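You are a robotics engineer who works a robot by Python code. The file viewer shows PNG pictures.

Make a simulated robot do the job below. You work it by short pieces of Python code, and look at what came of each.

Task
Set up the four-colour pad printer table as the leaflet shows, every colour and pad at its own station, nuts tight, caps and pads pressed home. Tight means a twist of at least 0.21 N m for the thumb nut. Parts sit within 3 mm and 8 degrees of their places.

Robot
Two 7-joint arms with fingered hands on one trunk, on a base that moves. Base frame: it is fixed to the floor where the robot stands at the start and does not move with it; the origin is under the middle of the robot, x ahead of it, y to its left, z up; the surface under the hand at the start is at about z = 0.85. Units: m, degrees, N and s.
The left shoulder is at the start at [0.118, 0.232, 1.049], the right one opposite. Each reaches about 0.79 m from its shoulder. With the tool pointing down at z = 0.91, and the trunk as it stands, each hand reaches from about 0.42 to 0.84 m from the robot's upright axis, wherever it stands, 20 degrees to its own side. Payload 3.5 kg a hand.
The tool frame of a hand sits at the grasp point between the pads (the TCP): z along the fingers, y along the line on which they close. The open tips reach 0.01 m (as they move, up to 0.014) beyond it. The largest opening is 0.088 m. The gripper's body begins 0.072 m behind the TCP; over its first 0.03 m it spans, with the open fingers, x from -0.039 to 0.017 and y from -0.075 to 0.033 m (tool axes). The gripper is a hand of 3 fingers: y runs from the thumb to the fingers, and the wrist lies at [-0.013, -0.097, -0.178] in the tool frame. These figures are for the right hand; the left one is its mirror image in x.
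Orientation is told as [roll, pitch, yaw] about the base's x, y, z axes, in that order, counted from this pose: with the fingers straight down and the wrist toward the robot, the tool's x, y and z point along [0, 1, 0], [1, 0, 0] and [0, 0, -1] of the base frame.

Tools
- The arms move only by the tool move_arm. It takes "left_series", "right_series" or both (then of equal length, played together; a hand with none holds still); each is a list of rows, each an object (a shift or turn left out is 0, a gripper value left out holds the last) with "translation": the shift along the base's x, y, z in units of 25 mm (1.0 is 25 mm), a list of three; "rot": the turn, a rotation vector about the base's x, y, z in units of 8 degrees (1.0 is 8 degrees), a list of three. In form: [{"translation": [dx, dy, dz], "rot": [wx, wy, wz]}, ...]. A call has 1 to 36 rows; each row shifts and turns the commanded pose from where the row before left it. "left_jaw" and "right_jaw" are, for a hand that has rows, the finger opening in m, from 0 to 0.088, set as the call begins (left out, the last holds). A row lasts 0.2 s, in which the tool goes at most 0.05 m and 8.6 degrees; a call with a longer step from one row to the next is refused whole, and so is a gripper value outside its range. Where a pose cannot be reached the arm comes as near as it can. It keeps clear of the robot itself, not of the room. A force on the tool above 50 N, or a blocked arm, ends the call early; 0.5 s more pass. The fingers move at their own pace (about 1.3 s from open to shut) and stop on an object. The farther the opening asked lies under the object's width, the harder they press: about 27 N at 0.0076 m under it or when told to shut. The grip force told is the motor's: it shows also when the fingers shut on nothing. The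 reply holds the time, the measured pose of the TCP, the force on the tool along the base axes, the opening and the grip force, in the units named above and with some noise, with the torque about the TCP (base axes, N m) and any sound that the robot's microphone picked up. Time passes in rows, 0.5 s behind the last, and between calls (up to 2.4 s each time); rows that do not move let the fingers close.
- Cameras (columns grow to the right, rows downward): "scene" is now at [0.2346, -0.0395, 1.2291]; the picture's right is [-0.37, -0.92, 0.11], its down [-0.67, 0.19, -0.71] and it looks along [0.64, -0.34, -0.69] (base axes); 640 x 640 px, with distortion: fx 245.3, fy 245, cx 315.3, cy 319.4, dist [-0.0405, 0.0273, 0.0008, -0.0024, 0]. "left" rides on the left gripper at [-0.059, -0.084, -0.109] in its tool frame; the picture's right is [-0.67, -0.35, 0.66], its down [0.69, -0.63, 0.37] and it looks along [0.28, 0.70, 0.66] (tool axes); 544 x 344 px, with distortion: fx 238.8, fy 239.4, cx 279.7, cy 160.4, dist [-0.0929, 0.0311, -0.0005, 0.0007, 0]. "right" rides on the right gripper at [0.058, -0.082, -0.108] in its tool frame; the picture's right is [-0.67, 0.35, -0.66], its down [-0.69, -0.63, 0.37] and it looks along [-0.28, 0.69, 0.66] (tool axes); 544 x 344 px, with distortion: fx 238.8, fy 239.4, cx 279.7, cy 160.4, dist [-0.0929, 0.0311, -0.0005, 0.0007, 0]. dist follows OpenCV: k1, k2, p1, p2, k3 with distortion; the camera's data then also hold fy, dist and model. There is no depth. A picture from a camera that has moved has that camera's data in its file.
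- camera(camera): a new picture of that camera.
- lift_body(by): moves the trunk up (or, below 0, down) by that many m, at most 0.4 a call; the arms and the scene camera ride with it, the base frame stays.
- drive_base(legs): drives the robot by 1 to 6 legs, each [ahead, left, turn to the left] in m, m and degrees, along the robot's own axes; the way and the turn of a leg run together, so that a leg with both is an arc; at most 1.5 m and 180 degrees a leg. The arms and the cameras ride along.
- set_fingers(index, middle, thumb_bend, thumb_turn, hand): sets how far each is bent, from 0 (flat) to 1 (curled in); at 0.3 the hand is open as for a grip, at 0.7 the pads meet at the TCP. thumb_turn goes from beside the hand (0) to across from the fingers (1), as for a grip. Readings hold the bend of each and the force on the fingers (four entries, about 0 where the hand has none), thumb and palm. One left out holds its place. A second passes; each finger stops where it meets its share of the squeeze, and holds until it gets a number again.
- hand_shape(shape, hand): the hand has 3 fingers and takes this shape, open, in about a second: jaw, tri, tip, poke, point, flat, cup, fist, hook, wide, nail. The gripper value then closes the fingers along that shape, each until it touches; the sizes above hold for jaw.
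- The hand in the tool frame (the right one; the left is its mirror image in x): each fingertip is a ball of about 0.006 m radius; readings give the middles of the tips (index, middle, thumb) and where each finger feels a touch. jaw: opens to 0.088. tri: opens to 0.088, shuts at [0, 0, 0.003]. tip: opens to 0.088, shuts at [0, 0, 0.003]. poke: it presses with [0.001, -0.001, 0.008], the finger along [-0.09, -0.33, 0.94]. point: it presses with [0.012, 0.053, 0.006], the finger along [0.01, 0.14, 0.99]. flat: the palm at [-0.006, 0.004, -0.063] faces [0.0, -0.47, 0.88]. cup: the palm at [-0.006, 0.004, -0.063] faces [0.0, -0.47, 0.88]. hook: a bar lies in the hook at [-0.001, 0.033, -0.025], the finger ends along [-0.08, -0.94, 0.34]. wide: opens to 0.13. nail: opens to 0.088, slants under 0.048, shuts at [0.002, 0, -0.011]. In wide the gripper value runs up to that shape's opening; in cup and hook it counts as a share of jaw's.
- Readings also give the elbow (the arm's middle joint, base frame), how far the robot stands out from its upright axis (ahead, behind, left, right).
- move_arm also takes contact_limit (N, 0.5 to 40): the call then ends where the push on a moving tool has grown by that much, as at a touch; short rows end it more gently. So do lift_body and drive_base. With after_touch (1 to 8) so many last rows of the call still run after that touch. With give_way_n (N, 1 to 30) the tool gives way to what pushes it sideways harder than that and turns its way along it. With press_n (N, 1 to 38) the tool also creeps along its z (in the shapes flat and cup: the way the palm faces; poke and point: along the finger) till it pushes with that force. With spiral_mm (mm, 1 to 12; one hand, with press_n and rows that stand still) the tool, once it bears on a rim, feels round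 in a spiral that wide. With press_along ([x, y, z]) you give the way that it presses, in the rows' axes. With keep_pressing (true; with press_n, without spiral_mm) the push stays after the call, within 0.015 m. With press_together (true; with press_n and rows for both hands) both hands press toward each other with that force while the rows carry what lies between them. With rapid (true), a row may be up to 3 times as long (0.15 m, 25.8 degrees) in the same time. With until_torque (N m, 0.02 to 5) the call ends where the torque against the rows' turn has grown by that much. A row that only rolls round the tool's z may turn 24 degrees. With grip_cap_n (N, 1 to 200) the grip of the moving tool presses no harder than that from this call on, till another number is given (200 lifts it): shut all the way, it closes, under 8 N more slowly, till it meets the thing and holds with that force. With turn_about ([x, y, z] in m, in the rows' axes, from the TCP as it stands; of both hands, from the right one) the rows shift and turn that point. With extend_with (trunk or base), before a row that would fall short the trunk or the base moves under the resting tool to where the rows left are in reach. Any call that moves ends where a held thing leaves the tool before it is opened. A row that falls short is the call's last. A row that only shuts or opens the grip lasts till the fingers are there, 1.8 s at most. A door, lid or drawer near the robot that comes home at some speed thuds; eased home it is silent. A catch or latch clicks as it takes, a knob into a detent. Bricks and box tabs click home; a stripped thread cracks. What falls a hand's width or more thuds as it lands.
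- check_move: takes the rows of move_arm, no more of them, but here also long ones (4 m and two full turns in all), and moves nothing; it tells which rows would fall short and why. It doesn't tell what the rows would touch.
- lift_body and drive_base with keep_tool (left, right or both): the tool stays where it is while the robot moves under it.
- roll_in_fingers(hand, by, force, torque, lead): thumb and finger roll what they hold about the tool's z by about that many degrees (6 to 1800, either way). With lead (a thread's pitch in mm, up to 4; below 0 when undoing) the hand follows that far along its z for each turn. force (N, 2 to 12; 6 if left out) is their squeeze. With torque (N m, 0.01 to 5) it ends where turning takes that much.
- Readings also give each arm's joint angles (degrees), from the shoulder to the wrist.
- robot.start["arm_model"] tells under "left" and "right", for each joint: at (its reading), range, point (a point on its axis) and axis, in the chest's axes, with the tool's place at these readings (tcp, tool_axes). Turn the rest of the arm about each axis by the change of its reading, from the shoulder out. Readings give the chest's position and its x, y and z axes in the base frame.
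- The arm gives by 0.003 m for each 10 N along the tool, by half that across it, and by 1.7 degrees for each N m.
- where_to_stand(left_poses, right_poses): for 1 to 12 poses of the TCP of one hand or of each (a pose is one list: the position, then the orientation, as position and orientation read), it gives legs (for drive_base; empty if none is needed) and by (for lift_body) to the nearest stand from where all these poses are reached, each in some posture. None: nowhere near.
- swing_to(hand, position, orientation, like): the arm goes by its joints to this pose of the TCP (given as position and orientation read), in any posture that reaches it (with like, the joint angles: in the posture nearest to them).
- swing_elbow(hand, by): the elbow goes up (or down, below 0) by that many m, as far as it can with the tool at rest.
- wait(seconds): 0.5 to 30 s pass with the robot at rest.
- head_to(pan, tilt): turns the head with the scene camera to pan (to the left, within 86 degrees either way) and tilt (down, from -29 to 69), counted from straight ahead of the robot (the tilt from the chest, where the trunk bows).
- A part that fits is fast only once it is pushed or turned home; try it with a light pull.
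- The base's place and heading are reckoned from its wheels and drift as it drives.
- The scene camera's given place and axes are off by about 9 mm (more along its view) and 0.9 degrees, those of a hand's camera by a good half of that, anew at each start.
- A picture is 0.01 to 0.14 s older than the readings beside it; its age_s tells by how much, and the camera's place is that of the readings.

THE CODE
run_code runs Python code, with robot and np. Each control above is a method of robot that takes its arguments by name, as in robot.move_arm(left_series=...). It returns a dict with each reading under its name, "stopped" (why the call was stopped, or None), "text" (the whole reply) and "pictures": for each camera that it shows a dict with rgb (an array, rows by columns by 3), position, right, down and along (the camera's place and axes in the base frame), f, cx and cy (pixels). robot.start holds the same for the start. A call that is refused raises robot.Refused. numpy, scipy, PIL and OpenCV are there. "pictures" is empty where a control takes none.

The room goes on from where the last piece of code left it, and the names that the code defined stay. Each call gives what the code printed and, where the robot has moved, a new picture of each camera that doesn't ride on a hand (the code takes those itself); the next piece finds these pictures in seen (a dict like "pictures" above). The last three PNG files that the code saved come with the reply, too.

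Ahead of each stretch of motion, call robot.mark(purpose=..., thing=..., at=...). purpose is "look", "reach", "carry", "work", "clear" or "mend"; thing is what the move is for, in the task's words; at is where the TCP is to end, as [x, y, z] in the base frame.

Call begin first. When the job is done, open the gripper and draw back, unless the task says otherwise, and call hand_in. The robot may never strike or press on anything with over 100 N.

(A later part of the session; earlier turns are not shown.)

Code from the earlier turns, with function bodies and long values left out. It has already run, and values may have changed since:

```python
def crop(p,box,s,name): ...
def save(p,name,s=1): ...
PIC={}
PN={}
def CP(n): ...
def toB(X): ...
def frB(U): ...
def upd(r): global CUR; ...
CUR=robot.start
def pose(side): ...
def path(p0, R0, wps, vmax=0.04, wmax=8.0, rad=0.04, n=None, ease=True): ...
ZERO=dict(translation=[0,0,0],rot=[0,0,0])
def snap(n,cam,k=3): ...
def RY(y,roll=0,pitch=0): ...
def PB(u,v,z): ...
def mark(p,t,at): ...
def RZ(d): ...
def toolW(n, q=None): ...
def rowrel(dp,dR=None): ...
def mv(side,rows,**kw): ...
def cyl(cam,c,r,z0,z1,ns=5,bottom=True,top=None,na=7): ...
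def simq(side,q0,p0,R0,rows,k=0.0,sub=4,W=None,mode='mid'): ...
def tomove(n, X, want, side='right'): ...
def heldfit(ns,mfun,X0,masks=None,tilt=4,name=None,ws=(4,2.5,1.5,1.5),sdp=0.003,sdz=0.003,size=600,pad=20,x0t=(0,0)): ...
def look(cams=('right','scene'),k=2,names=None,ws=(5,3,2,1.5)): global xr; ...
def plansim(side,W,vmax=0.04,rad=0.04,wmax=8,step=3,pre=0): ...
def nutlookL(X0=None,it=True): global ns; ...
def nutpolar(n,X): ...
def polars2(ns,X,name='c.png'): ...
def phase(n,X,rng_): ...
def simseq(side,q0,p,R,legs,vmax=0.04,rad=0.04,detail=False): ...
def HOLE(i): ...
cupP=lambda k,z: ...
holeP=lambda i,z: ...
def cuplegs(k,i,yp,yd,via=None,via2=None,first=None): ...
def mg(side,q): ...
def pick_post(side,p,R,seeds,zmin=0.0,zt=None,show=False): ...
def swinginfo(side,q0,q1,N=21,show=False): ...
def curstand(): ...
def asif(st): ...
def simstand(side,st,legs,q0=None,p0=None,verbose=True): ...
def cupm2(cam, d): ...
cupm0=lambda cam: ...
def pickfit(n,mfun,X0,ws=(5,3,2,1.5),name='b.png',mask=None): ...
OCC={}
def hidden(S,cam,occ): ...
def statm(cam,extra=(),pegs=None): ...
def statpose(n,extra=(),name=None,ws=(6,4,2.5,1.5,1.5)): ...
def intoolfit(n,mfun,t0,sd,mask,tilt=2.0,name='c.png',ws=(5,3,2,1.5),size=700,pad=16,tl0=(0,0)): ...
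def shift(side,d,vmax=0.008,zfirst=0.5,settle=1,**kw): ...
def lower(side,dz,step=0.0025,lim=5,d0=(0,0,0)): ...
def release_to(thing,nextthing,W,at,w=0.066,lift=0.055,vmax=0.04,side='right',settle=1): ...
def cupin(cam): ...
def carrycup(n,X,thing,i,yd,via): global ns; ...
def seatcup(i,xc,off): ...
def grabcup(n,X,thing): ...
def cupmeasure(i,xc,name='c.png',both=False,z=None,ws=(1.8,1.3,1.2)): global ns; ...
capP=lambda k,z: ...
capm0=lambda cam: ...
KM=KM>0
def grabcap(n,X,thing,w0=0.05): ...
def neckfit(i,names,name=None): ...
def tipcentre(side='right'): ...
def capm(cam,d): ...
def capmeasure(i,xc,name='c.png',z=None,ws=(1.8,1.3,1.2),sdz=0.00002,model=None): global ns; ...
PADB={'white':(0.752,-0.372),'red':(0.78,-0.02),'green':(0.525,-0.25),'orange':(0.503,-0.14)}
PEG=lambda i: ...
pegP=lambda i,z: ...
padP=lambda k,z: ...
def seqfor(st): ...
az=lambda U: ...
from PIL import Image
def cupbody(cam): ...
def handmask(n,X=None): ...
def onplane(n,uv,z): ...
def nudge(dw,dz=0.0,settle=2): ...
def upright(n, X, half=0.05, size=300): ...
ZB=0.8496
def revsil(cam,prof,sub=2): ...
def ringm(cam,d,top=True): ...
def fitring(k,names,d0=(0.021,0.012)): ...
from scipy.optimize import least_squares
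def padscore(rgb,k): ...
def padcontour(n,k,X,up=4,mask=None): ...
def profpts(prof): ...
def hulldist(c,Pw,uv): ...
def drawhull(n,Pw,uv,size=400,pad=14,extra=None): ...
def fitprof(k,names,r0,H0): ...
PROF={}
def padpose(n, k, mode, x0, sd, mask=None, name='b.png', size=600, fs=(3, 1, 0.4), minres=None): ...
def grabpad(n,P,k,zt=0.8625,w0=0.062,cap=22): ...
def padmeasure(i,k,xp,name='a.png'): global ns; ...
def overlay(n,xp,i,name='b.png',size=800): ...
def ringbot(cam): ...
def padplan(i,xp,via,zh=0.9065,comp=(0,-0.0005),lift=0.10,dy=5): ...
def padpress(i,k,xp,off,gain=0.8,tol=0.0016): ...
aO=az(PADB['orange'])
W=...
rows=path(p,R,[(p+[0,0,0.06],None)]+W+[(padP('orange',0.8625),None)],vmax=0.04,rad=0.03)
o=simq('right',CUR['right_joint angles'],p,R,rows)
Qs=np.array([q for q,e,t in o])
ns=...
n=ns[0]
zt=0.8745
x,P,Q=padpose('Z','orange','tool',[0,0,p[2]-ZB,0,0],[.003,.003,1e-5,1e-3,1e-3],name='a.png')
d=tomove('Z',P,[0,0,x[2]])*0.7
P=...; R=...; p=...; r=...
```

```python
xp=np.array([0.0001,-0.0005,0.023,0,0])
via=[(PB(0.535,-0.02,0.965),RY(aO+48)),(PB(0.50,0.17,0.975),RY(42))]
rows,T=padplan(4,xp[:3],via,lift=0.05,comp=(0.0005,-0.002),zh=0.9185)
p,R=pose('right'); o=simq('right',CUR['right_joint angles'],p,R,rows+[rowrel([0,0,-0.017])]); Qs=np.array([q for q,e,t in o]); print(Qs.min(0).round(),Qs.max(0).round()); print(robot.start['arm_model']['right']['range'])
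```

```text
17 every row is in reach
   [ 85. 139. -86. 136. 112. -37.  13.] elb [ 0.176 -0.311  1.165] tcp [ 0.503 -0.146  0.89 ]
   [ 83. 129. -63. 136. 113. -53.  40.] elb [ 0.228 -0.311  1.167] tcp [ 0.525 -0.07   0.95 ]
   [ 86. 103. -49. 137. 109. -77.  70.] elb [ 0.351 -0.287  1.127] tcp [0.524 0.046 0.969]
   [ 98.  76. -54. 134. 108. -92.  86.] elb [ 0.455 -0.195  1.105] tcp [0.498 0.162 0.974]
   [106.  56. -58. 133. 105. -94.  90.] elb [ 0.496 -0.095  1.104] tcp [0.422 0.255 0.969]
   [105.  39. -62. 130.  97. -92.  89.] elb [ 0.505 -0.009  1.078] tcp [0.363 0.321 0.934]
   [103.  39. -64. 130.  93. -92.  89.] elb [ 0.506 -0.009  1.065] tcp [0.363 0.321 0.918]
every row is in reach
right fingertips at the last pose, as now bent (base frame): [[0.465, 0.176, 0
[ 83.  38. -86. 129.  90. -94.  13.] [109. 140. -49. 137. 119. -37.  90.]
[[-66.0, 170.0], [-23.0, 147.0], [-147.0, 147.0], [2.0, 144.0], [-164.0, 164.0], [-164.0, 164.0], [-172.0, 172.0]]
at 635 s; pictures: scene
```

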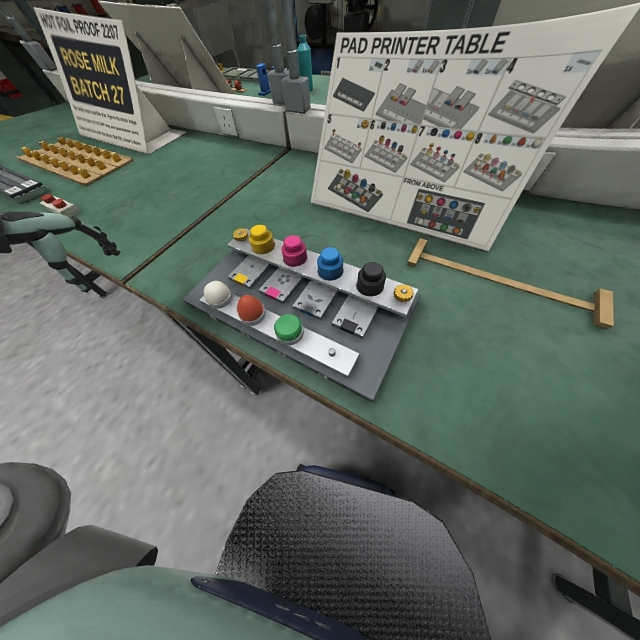

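```python
mark('carry','orange pad',np.r_[T[:2],0.902])
r=mv('right',rows+[ZERO]*3)
ns=look(('right',),3); p,R=toolW(ns[0]); statpose(ns[0],[(p[:2],0.032,p[2]-0.025,p[2]+0.06)])
def ringbot(cam):
    a=np.degrees(np.arctan2(cam[1],cam[0])); return cyl(cam,np.zeros(2),0.021,0.0004,0.0115,4,True,None,24)
x,P,Q=intoolfit(ns[0],ringbot,xp[:3],[.002,.002,.00002],KM,name='c.png',tilt=0.01,ws=(2,1.5,1.2),pad=20)
print('ring',((P-PEG(4))*1000).round(2),'assumed',((p+R@xp[:3]-PEG(4))*1000).round(2))
overlay(ns[0],xp,4); print(r['right_fingertips'],r['right_touch'],tipcentre())
```

```text
t 639.6 stopped: None
R pos [0.4592, 0.1584, 0.918] B [0.3628 0.323  0.918 ] ori [-0.3, -0.2, 48.1] F [-0.6, 0.6, -1.2] T [0.0, -0.02, 0.01] w 0.0229 grip 21.5
   q [103.5, 39.3, -65.7, 130.9, 91.4, -89.8, 89.3] elbow [0.4572, -0.204, 1.0758] ff [11.3, 11.8, 0.0, 0.1, 20.8, 0.0]
  >> right joints allow a turn about the tool's z of: [90.0, -110.0]
R116 corr [ 1.45  1.42 -1.29] [-0.1  -0.   -0.02] n 232 med 0.25
  fit n=21/32 med 0.16 px, inl 0.90 sd [0.0001 0.0001 0.     0.01   0.01  ]
in tool [ 0.01 -1.95 23.  ] tilt [-0.  0.] world tilt [-0.28  0.09]
ring [ 0.46 -0.03  5.98] assumed [-0.11 -0.03  7.32]
[[0.0082, 0.0177, 0.0032], [-0.007, 0.0183, 0.0027], [-0.0005, -0.0199, 0.0018]] [[0.0065, 0.016, 0.0032], [-0.007, 0.0156, 0.003], [-0.0005, -0.0161, 0.0027]] (array([-0.0001, -0.0002]), np.float64(0.019721765701616222))
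at 640 s; pictures: scene, c.png, b.png
```

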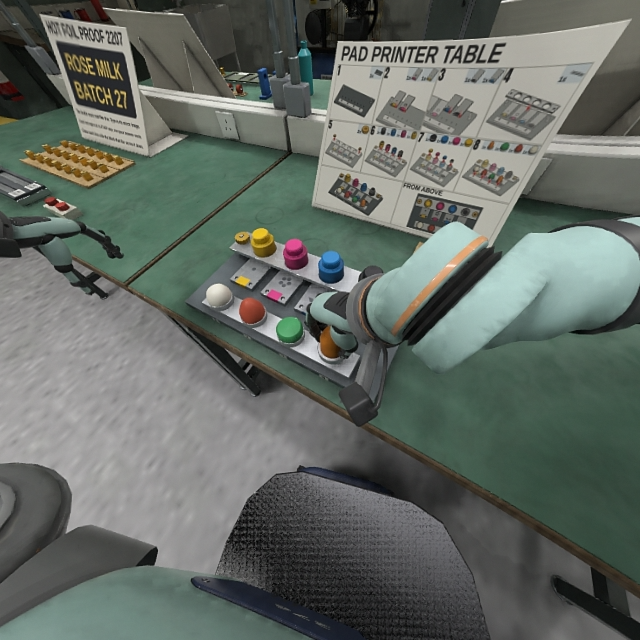

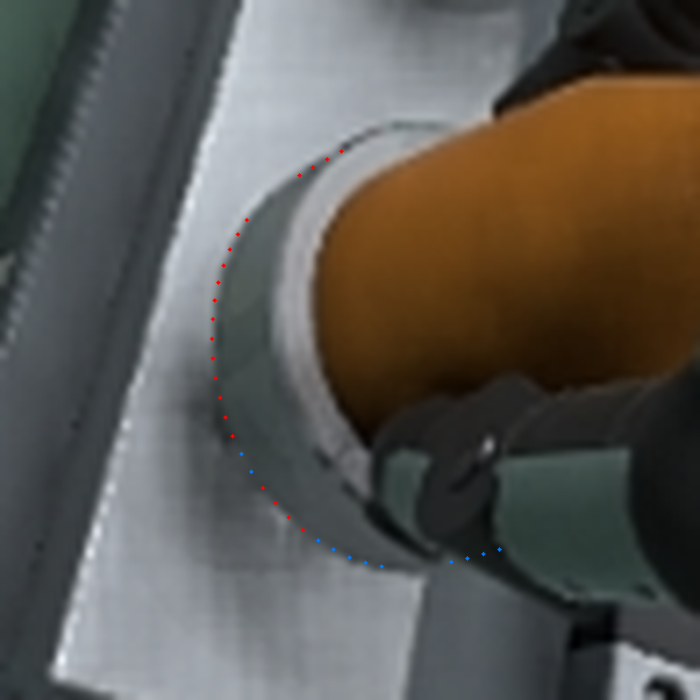

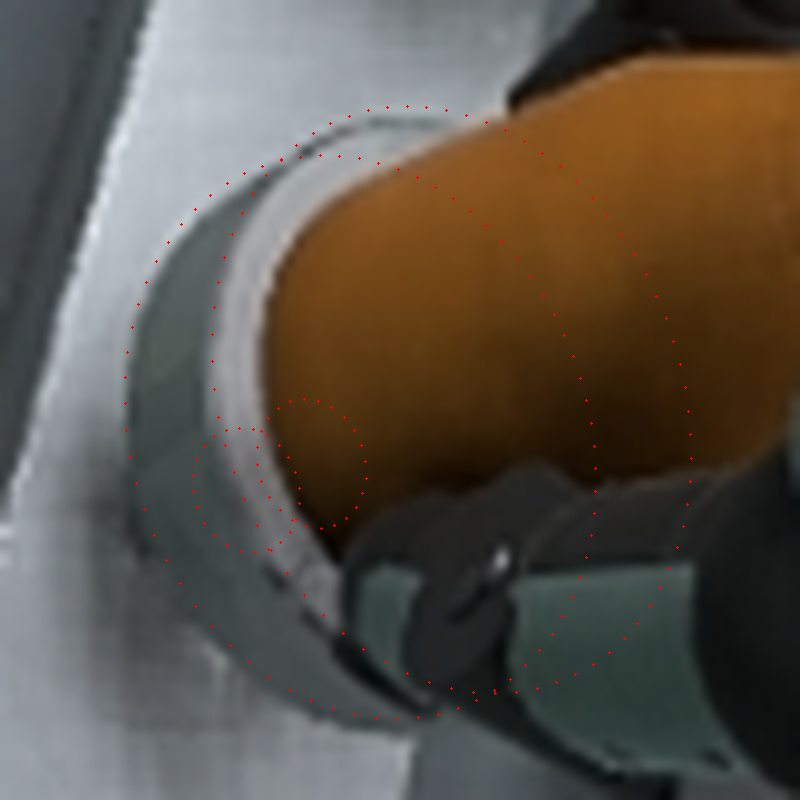

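```python
xp=np.array([0.0,-0.0015,0.0235,0,0])
mark('work','orange pad',pose('right')[0]-[0,0,0.016])
r=mv('right',[ZERO]*4,press_n=13,spiral_mm=3)
ns=look(('right',),3); p,R=toolW(ns[0]); statpose(ns[0],[(p[:2],0.032,p[2]-0.025,p[2]+0.06)]); p,R=toolW(ns[0])
print(((p+R@xp[:3]-PEG(4))*1000).round(2)); overlay(ns[0],xp,4)
```

```text
t 642.6 stopped: stopped in row 4 (right hand): it sank and bears again, or is held from two sides; the commanded pose is now the measured one
R pos [0.4579, 0.1586, 0.9031] B [0.3616 0.3226 0.9031] ori [0.4, -0.8, 46.8] F [-1.6, -0.2, 3.2] T [-0.05, -0.02, -0.09] w 0.0215 grip 22.4
   q [101.5, 38.8, -67.3, 131.7, 87.7, -89.7, 91.5] elbow [0.4619, -0.2063, 1.0669] ff [11.7, 11.6, 0.0, 0.0, 22.5, 0.1]
  >> right joints allow a turn about the tool's z of: [80.0, -120.0]
  >> the right tool went since the first touch: [-0.0007, 0.0001, -0.0079]
  >> heard: snap
  >> stopped in row 4 (right hand): it sank and bears again, or is held from two sides; the commanded pose is now the measured one
R117 corr [ 0.86  2.08 -1.87] [-0.07 -0.07  0.01] n 240 med 0.25
[-0.28  0.05 -9.05]
at 643 s; pictures: scene, b.png
```

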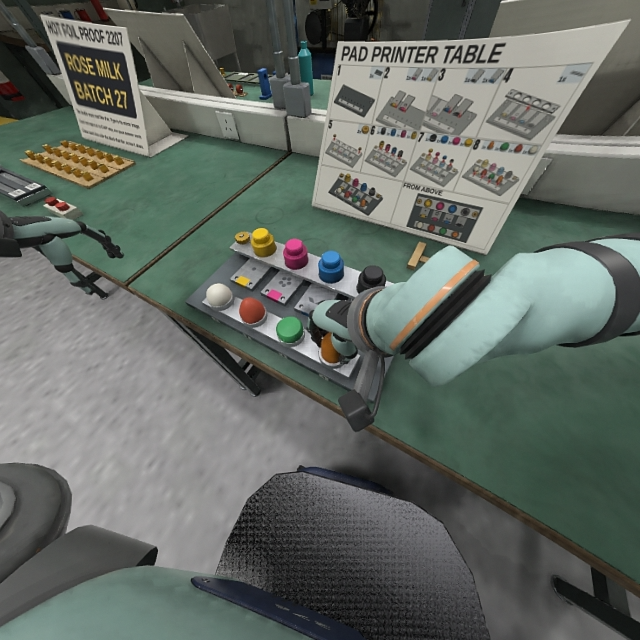

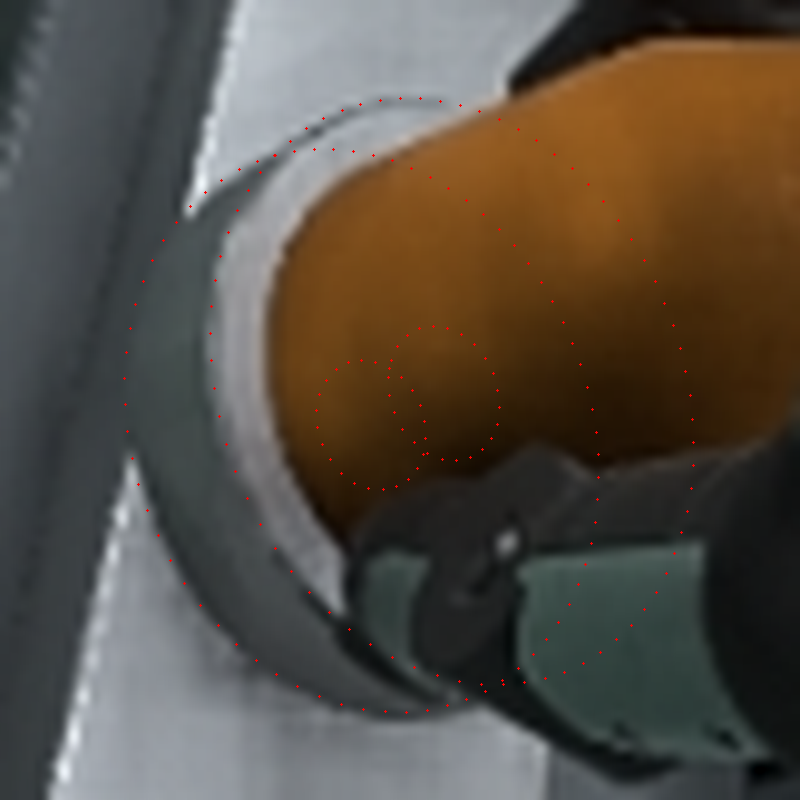

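```python
OCC['pad4']=(PEG(4)[:2],0.023,0.877,0.94)
p,R=pose('right'); mark('clear','orange pad',p+[0,0,0.085])
rows=plansim('right',[(p+[0,0,0.085],None)],vmax=0.03,step=30)
upd(robot.move_arm(right_series=[ZERO],right_jaw=0.056))
r=mv('right',rows)
ns=look(('right',),3); nFin=ns[0]; save(PIC[ns[0]]['p'],'a.png',2.5)
p,R=pose('right'); W=[(PB(0.46,0.22,1.0),RY(50)),(PB(0.56,0.02,1.01),RY(12))]
rows=plansim('right',W)
```

```text
3 every row is in reach
   [105.  40. -65. 131.  93. -90.  91.] elb [ 0.503 -0.01   1.085] tcp [0.362 0.323 0.931]
   [112.  42. -60. 128. 104. -91.  89.] elb [ 0.496 -0.013  1.127] tcp [0.362 0.323 0.988]
t 645.9 stopped: None
R pos [0.4595, 0.1585, 0.9883] B [0.3631 0.3232 0.9883] ori [0.4, -0.6, 46.8] F [0.1, 0.1, 0.4] T [0.0, -0.03, -0.01] w 0.0572 grip 0.0
   q [114.6, 42.8, -60.0, 127.6, 106.0, -90.7, 88.8] elbow [0.4516, -0.2041, 1.1286] ff [0.2, 0.1, 0.0, 0.1, 0.1, 0.1]
  >> right joints allow a turn about the tool's z of: [90.0, -100.0]
11 every row is in reach
   [114.  46. -60. 129. 107. -91.  90.] elb [ 0.499 -0.027  1.129] tcp [0.374 0.311 0.99 ]
   [110.  65. -58. 133. 112. -93.  89.] elb [ 0.482 -0.127  1.13 ] tcp [0.448 0.229 0.998]
   [106.  86. -56. 135. 115. -94.  90.] elb [ 0.425 -0.221  1.133] tcp [0.507 0.126 1.004]
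   [101. 102. -57. 131. 115. -94.  89.] elb [ 0.361 -0.274  1.136] tcp [0.556 0.025 1.009]
   [101. 103. -58. 130. 115. -94.  89.] elb [ 0.353 -0.278  1.137] tcp [0.563 0.011 1.01 ]
at 646 s; pictures: scene, a.png
```

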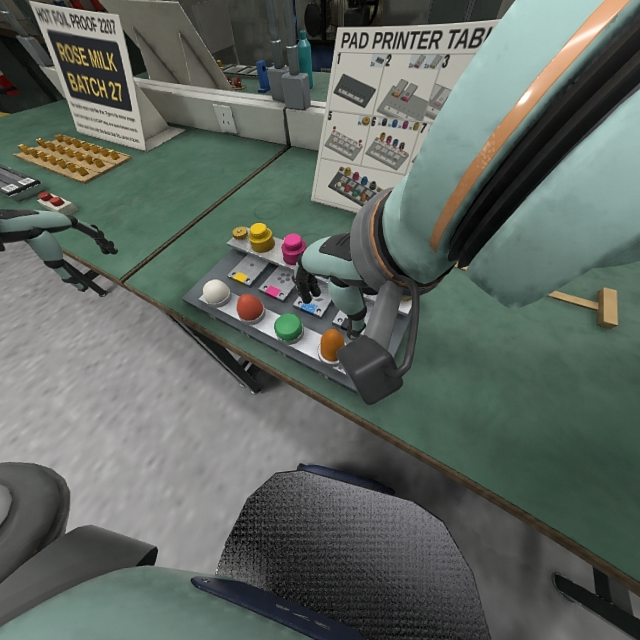

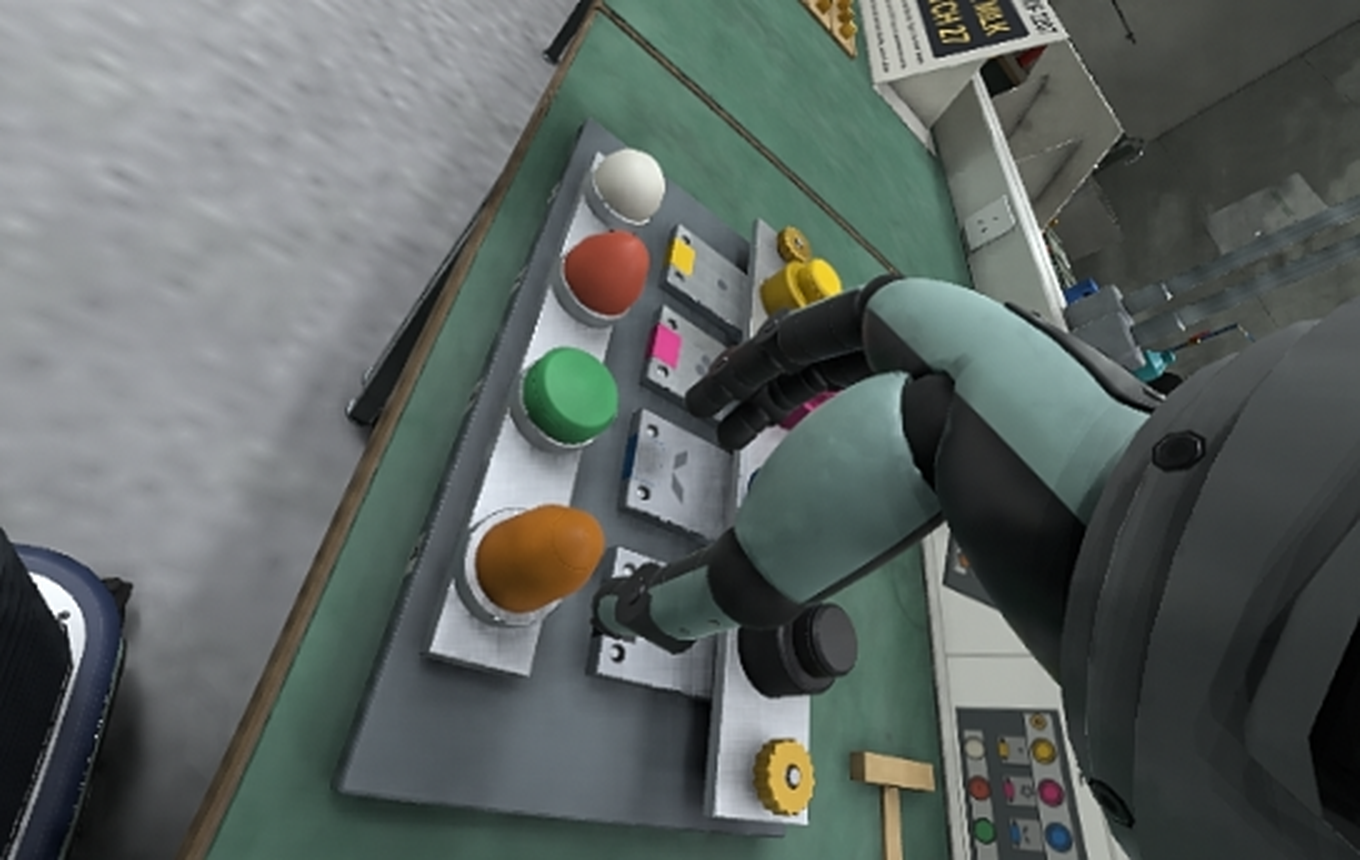

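```python
statpose(nFin,[])
ims=[]
for i,k in enumerate(['white','red','green','orange'],1):
    x,P,Q=padpose(nFin,k,'world',np.r_[PEG(i)[:2],0.8775,0,0],[.0005,.0005,.003,1.0,1.0],name='t.png',size=380); ims.append(np.array(Image.open('t.png')))
    print('   off peg',((P-PEG(i))*1000).round(2),'above bar %.1f mm'%((P[2]-0.877)*1000))
Image.fromarray(np.hstack(ims)).save('b.png')
import os; os.remove('t.png')
```

```text
R118 corr [ 0.64  2.5  -0.86] [-0.06  0.11 -0.05] n 397 med 0.19
 pad white n 78 med 0.16 B [0.3557 0.5573 0.8766] in tool [ 76.29 211.93 112.24] tilt x [-1.23  2.66] world tilt [2.65 1.23]
   off peg [  0.    -0.   -10.69] above bar -0.4 mm
 pad red n 95 med 0.11 B [0.356  0.4812 0.8784] in tool [ 50.18 140.51 109.62] tilt x [0.08 0.12] world tilt [ 0.12 -0.08]
   off peg [ 0.26 -0.18 -8.88] above bar 1.4 mm
 pad green n 103 med 0.11 B [0.3584 0.4092 0.8715] in tool [ 23.49  73.52 115.67] tilt x [-0.14  0.23] world tilt [0.23 0.14]
   off peg [  3.96   2.61 -15.71] above bar -5.5 mm
 pad orange n 133 med 0.12 B [0.3562 0.3294 0.8769] in tool [ -1.55  -2.24 109.48] tilt x [0.06 0.09] world tilt [ 0.09 -0.06]
   off peg [  0.49  -0.09 -10.37] above bar -0.1 mm
at 646 s; pictures: b.png
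```

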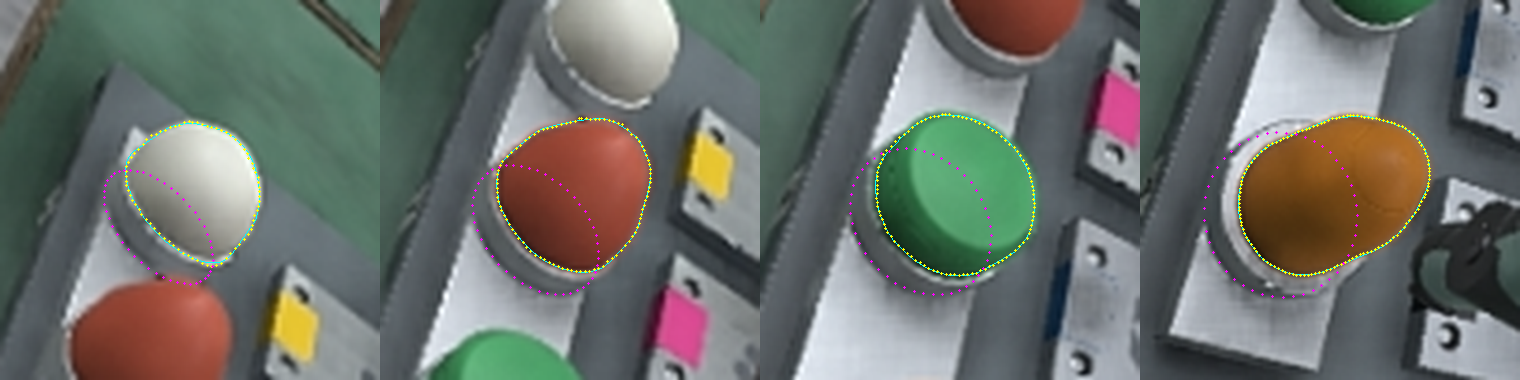

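```python
x,P,Q=padpose(nFin,'green','world',np.r_[PEG(3)[:2],0.8775,0,0],[1e-5,1e-5,.003,1.0,1.0],name=None); print('green above bar %.1f mm'%((P[2]-0.877)*1000))
mark('clear','pad printer table',PB(0.56,0.02,1.01))
r=mv('right',rows)
ns=look(('scene','left'),4)
crop(PIC[ns[0]]['p'],(170,200,440,410),5,'a.png')
crop(PIC[ns[0]]['p'],(300,20,640,260),4,'b.png')
save(PIC[ns[1]]['p'],'c.png',2.5)
```

```text
pad green n 103 med 0.20 B [0.3557 0.4053 0.8755] in tool [ 24.67  68.97 111.72] tilt x [-2.44  4.8 ] world tilt [4.79 2.44]
green above bar -1.5 mm
t 649.2 stopped: None
R pos [0.5233, -0.207, 1.0081] B [0.5627 0.0104 1.0081] ori [0.0, 0.0, -11.0] F [0.1, -0.1, 0.5] T [0.0, 0.03, -0.03] w 0.0572 grip 0.1
   q [98.6, 102.5, -56.1, 130.1, 113.7, -93.8, 89.0] elbow [0.2175, -0.3937, 1.1368] ff [0.1, 0.1, 0.1, 0.0, 0.0, 0.0]
  >> right joints allow a turn about the tool's z of: [50.0, -90.0]
at 649 s; pictures: scene, a.png, b.png, c.png
```

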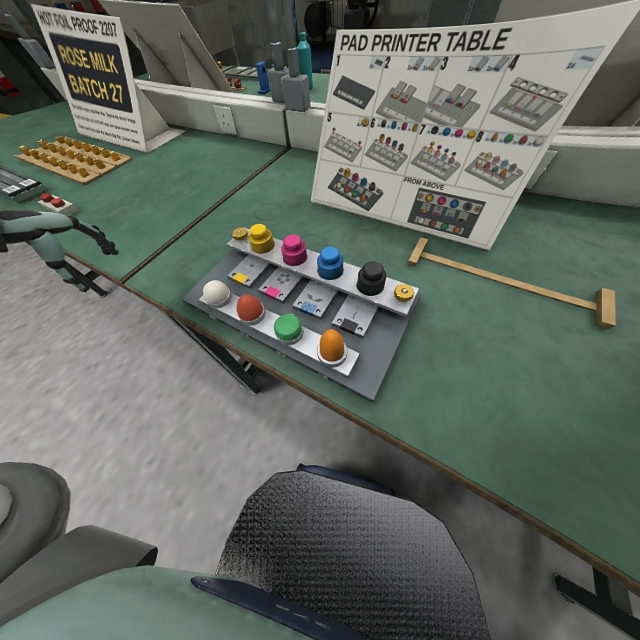

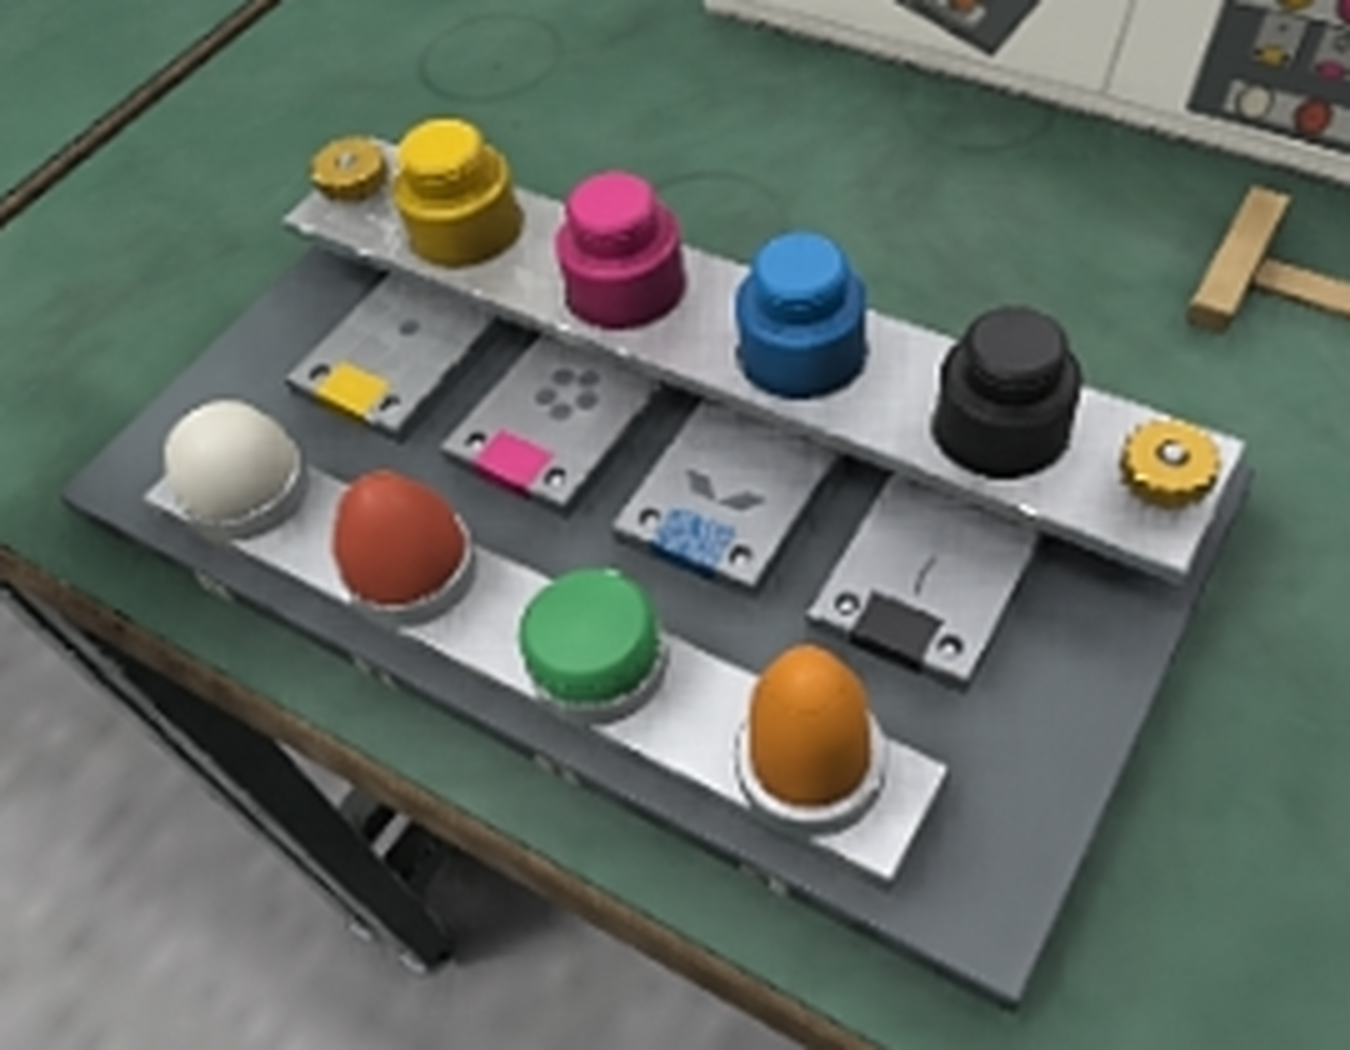

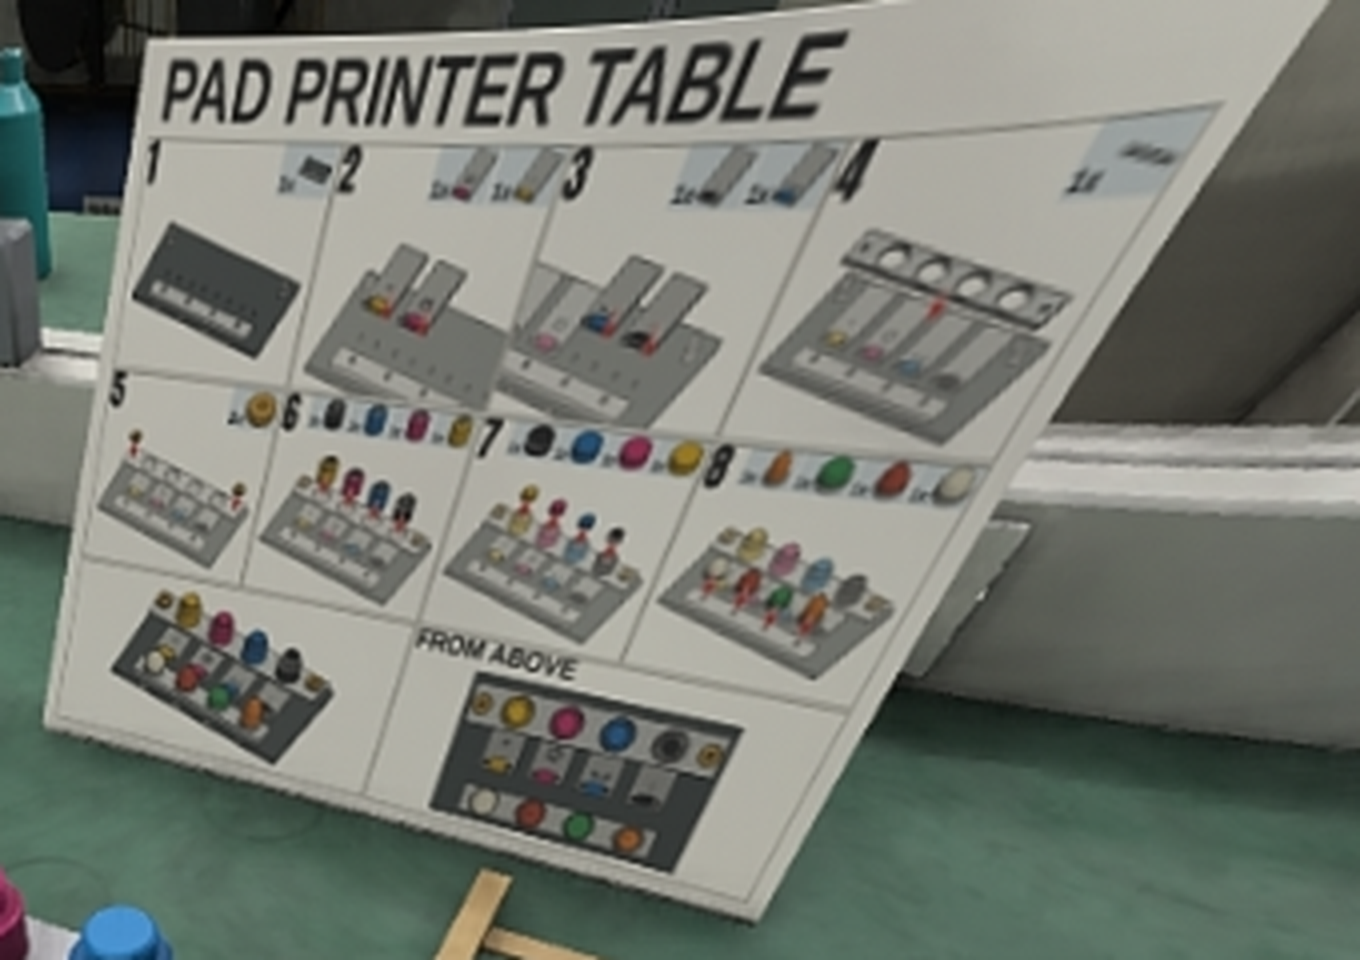

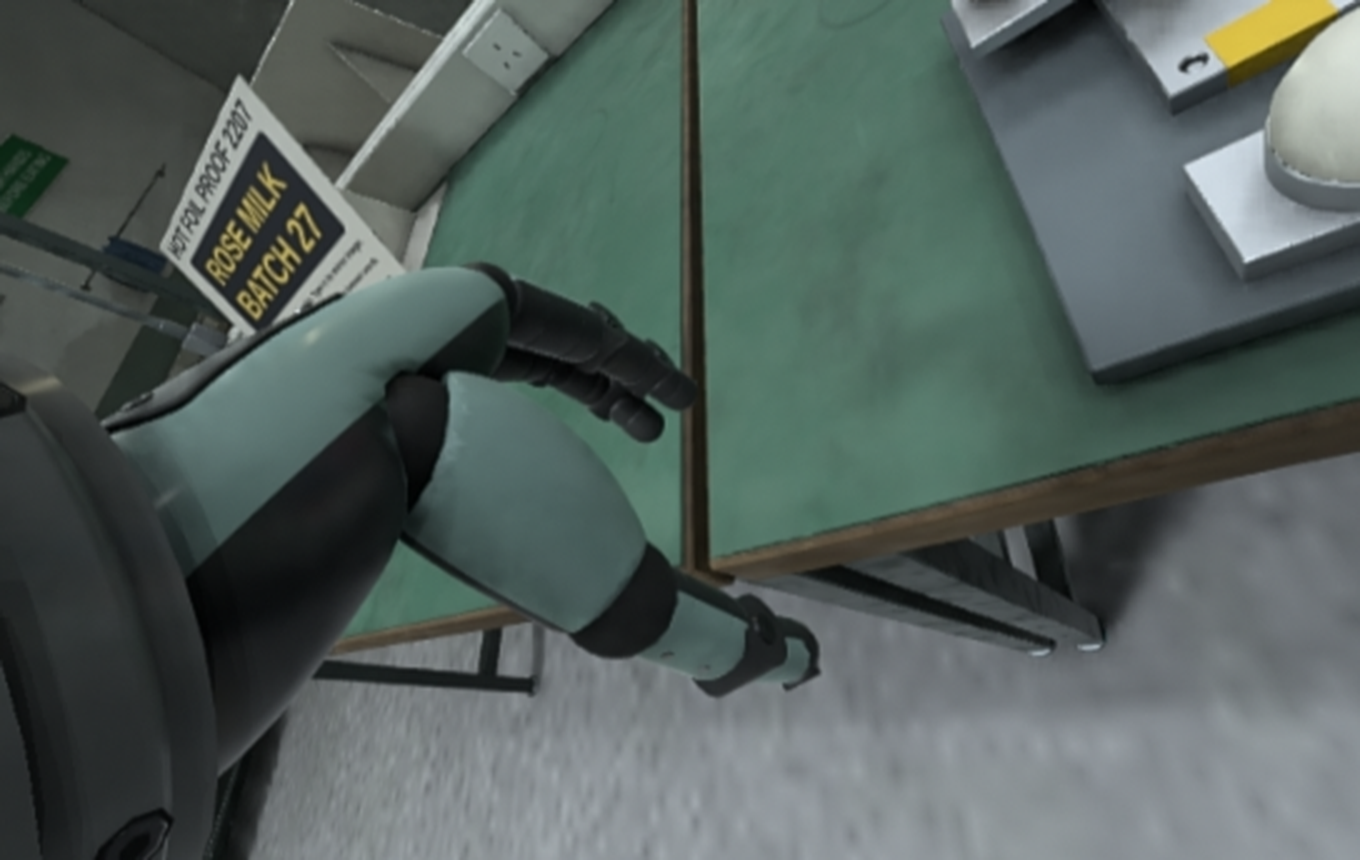

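```python
n=ns[0]; statpose(n,[])
for i in range(1,5):
    xx=heldfit([n],capm0,np.r_[HOLE(i)[:2],0.932],tilt=0.01,sdp=0.0008,sdz=0.002,ws=(1.8,1.3,1.2)); print('cap',i,((xx[:2]-HOLE(i)[:2])*1000).round(1),'top %.4f'%xx[2])
for i,k in enumerate(['white','red','green','orange'],1):
    x,P,Q=padpose(n,k,'world',np.r_[PEG(i)[:2],0.8775,0,0],[1e-4,1e-4,.003,0.3,0.3],name=None); print('   above bar %.1f mm'%((P[2]-0.877)*1000))
Image.fromarray(np.hstack([upright(m,PEG(3)+[0,0,0.002],half=0.04,size=600) for m in (nFin,n)])).save('a.png')
```

```text
P119 corr [1.04 1.04 0.02] [-0.12  0.19 -0.05] n 534 med 0.13
  fit n=44/48 med 0.23 px, inl 0.70 sd [0.0008 0.0005 0.0007 0.01   0.01  ]
cap 1 [-0.6 -0.1] top 0.9311
  fit n=44/48 med 0.10 px, inl 0.82 sd [0.0007 0.0003 0.0006 0.01   0.01  ]
cap 2 [-0.  -0.7] top 0.9313
  fit n=44/48 med 0.12 px, inl 0.91 sd [0.0009 0.0002 0.0009 0.01   0.01  ]
cap 3 [ 0.7 -0. ] top 0.9316
  fit n=44/48 med 0.13 px, inl 0.98 sd [0.0007 0.0002 0.0007 0.01   0.01  ]
cap 4 [-0.1 -0.8] top 0.9319
Traceback (most recent call last):
  File "code222", line 6, in <module>
    x,P,Q=padpose(n,k,'world',np.r_[PEG(i)[:2],0.8775,0,0],[1e-4,1e-4,.003,0.3,0.3],name=None); print('   above bar %.1f mm'%((P[2]-0.877)*1000))
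          ~~~~~~~^^^^^^^^^^^^^^^^^^^^^^^^^^^^^^^^^^^^^^^^^^^^^^^^^^^^^^^^^^^^^^^^^^^^^^^^^^^^^
  File "code196", line 6, in padpose
    c=CP(n); p,R=toolW(n); F=np.array([[0,1,0],[1,0,0],[0,0,-1.]]); PP=profpts(PROF[k]); x0=np.array(x0,float); sd=np.array(sd,float)
                 ~~~~~^^^
  File "code31", line 16, in toolW
    R=Rg.T@nomR(s); return pg-R@NOMP[s],R
           ~~~~^^^
  File "code31", line 11, in nomR
    def nomR(s): return Rot.from_matrix([m for _,m in PAIRS[s]]).mean().as_matrix()
                                                      ~~~~~^^^
KeyError: 'scene'
at 649 s; pictures: none, as the robot has not moved
```

```python
c=CP(n)
for i,k in enumerate(['white','red','green','orange'],1):
    U=padcontour(n,k,PEG(i)+[0,0,0.012]); PP=profpts(PROF[k])
    s=least_squares(lambda y:hulldist(c,PP+np.r_[PEG(i)[:2],0.877+y[0]/1000],U)-y[1],[0,0],loss='cauchy',f_scale=0.5)
    print(k,'above bar %.1f mm'%s.x[0],'med %.2f px'%np.median(np.abs(s.fun)))
Image.fromarray(np.hstack([upright(m,PEG(3)+[0,0,0.002],half=0.04,size=600) for m in (nFin,n)])).save('a.png')
```

```text
white above bar -2.0 mm med 0.58 px
red above bar 2.0 mm med 0.19 px
green above bar 0.9 mm med 0.17 px
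orange above bar 2.1 mm med 0.16 px
at 649 s; pictures: a.png
```

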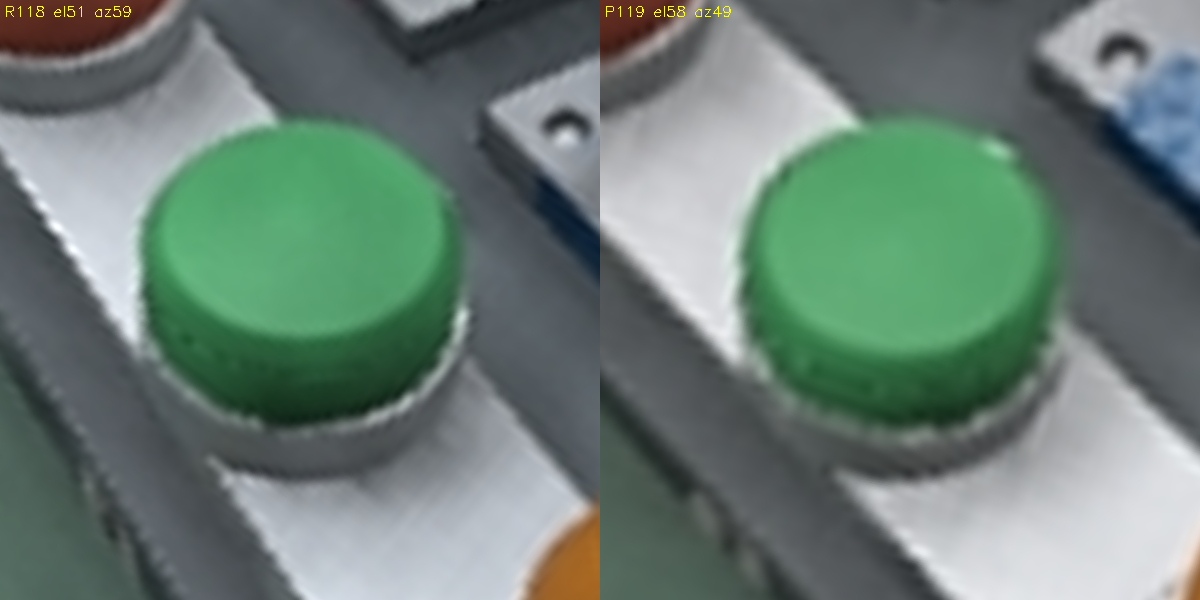

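Request:
hand_in()

```text
Handed in.
```

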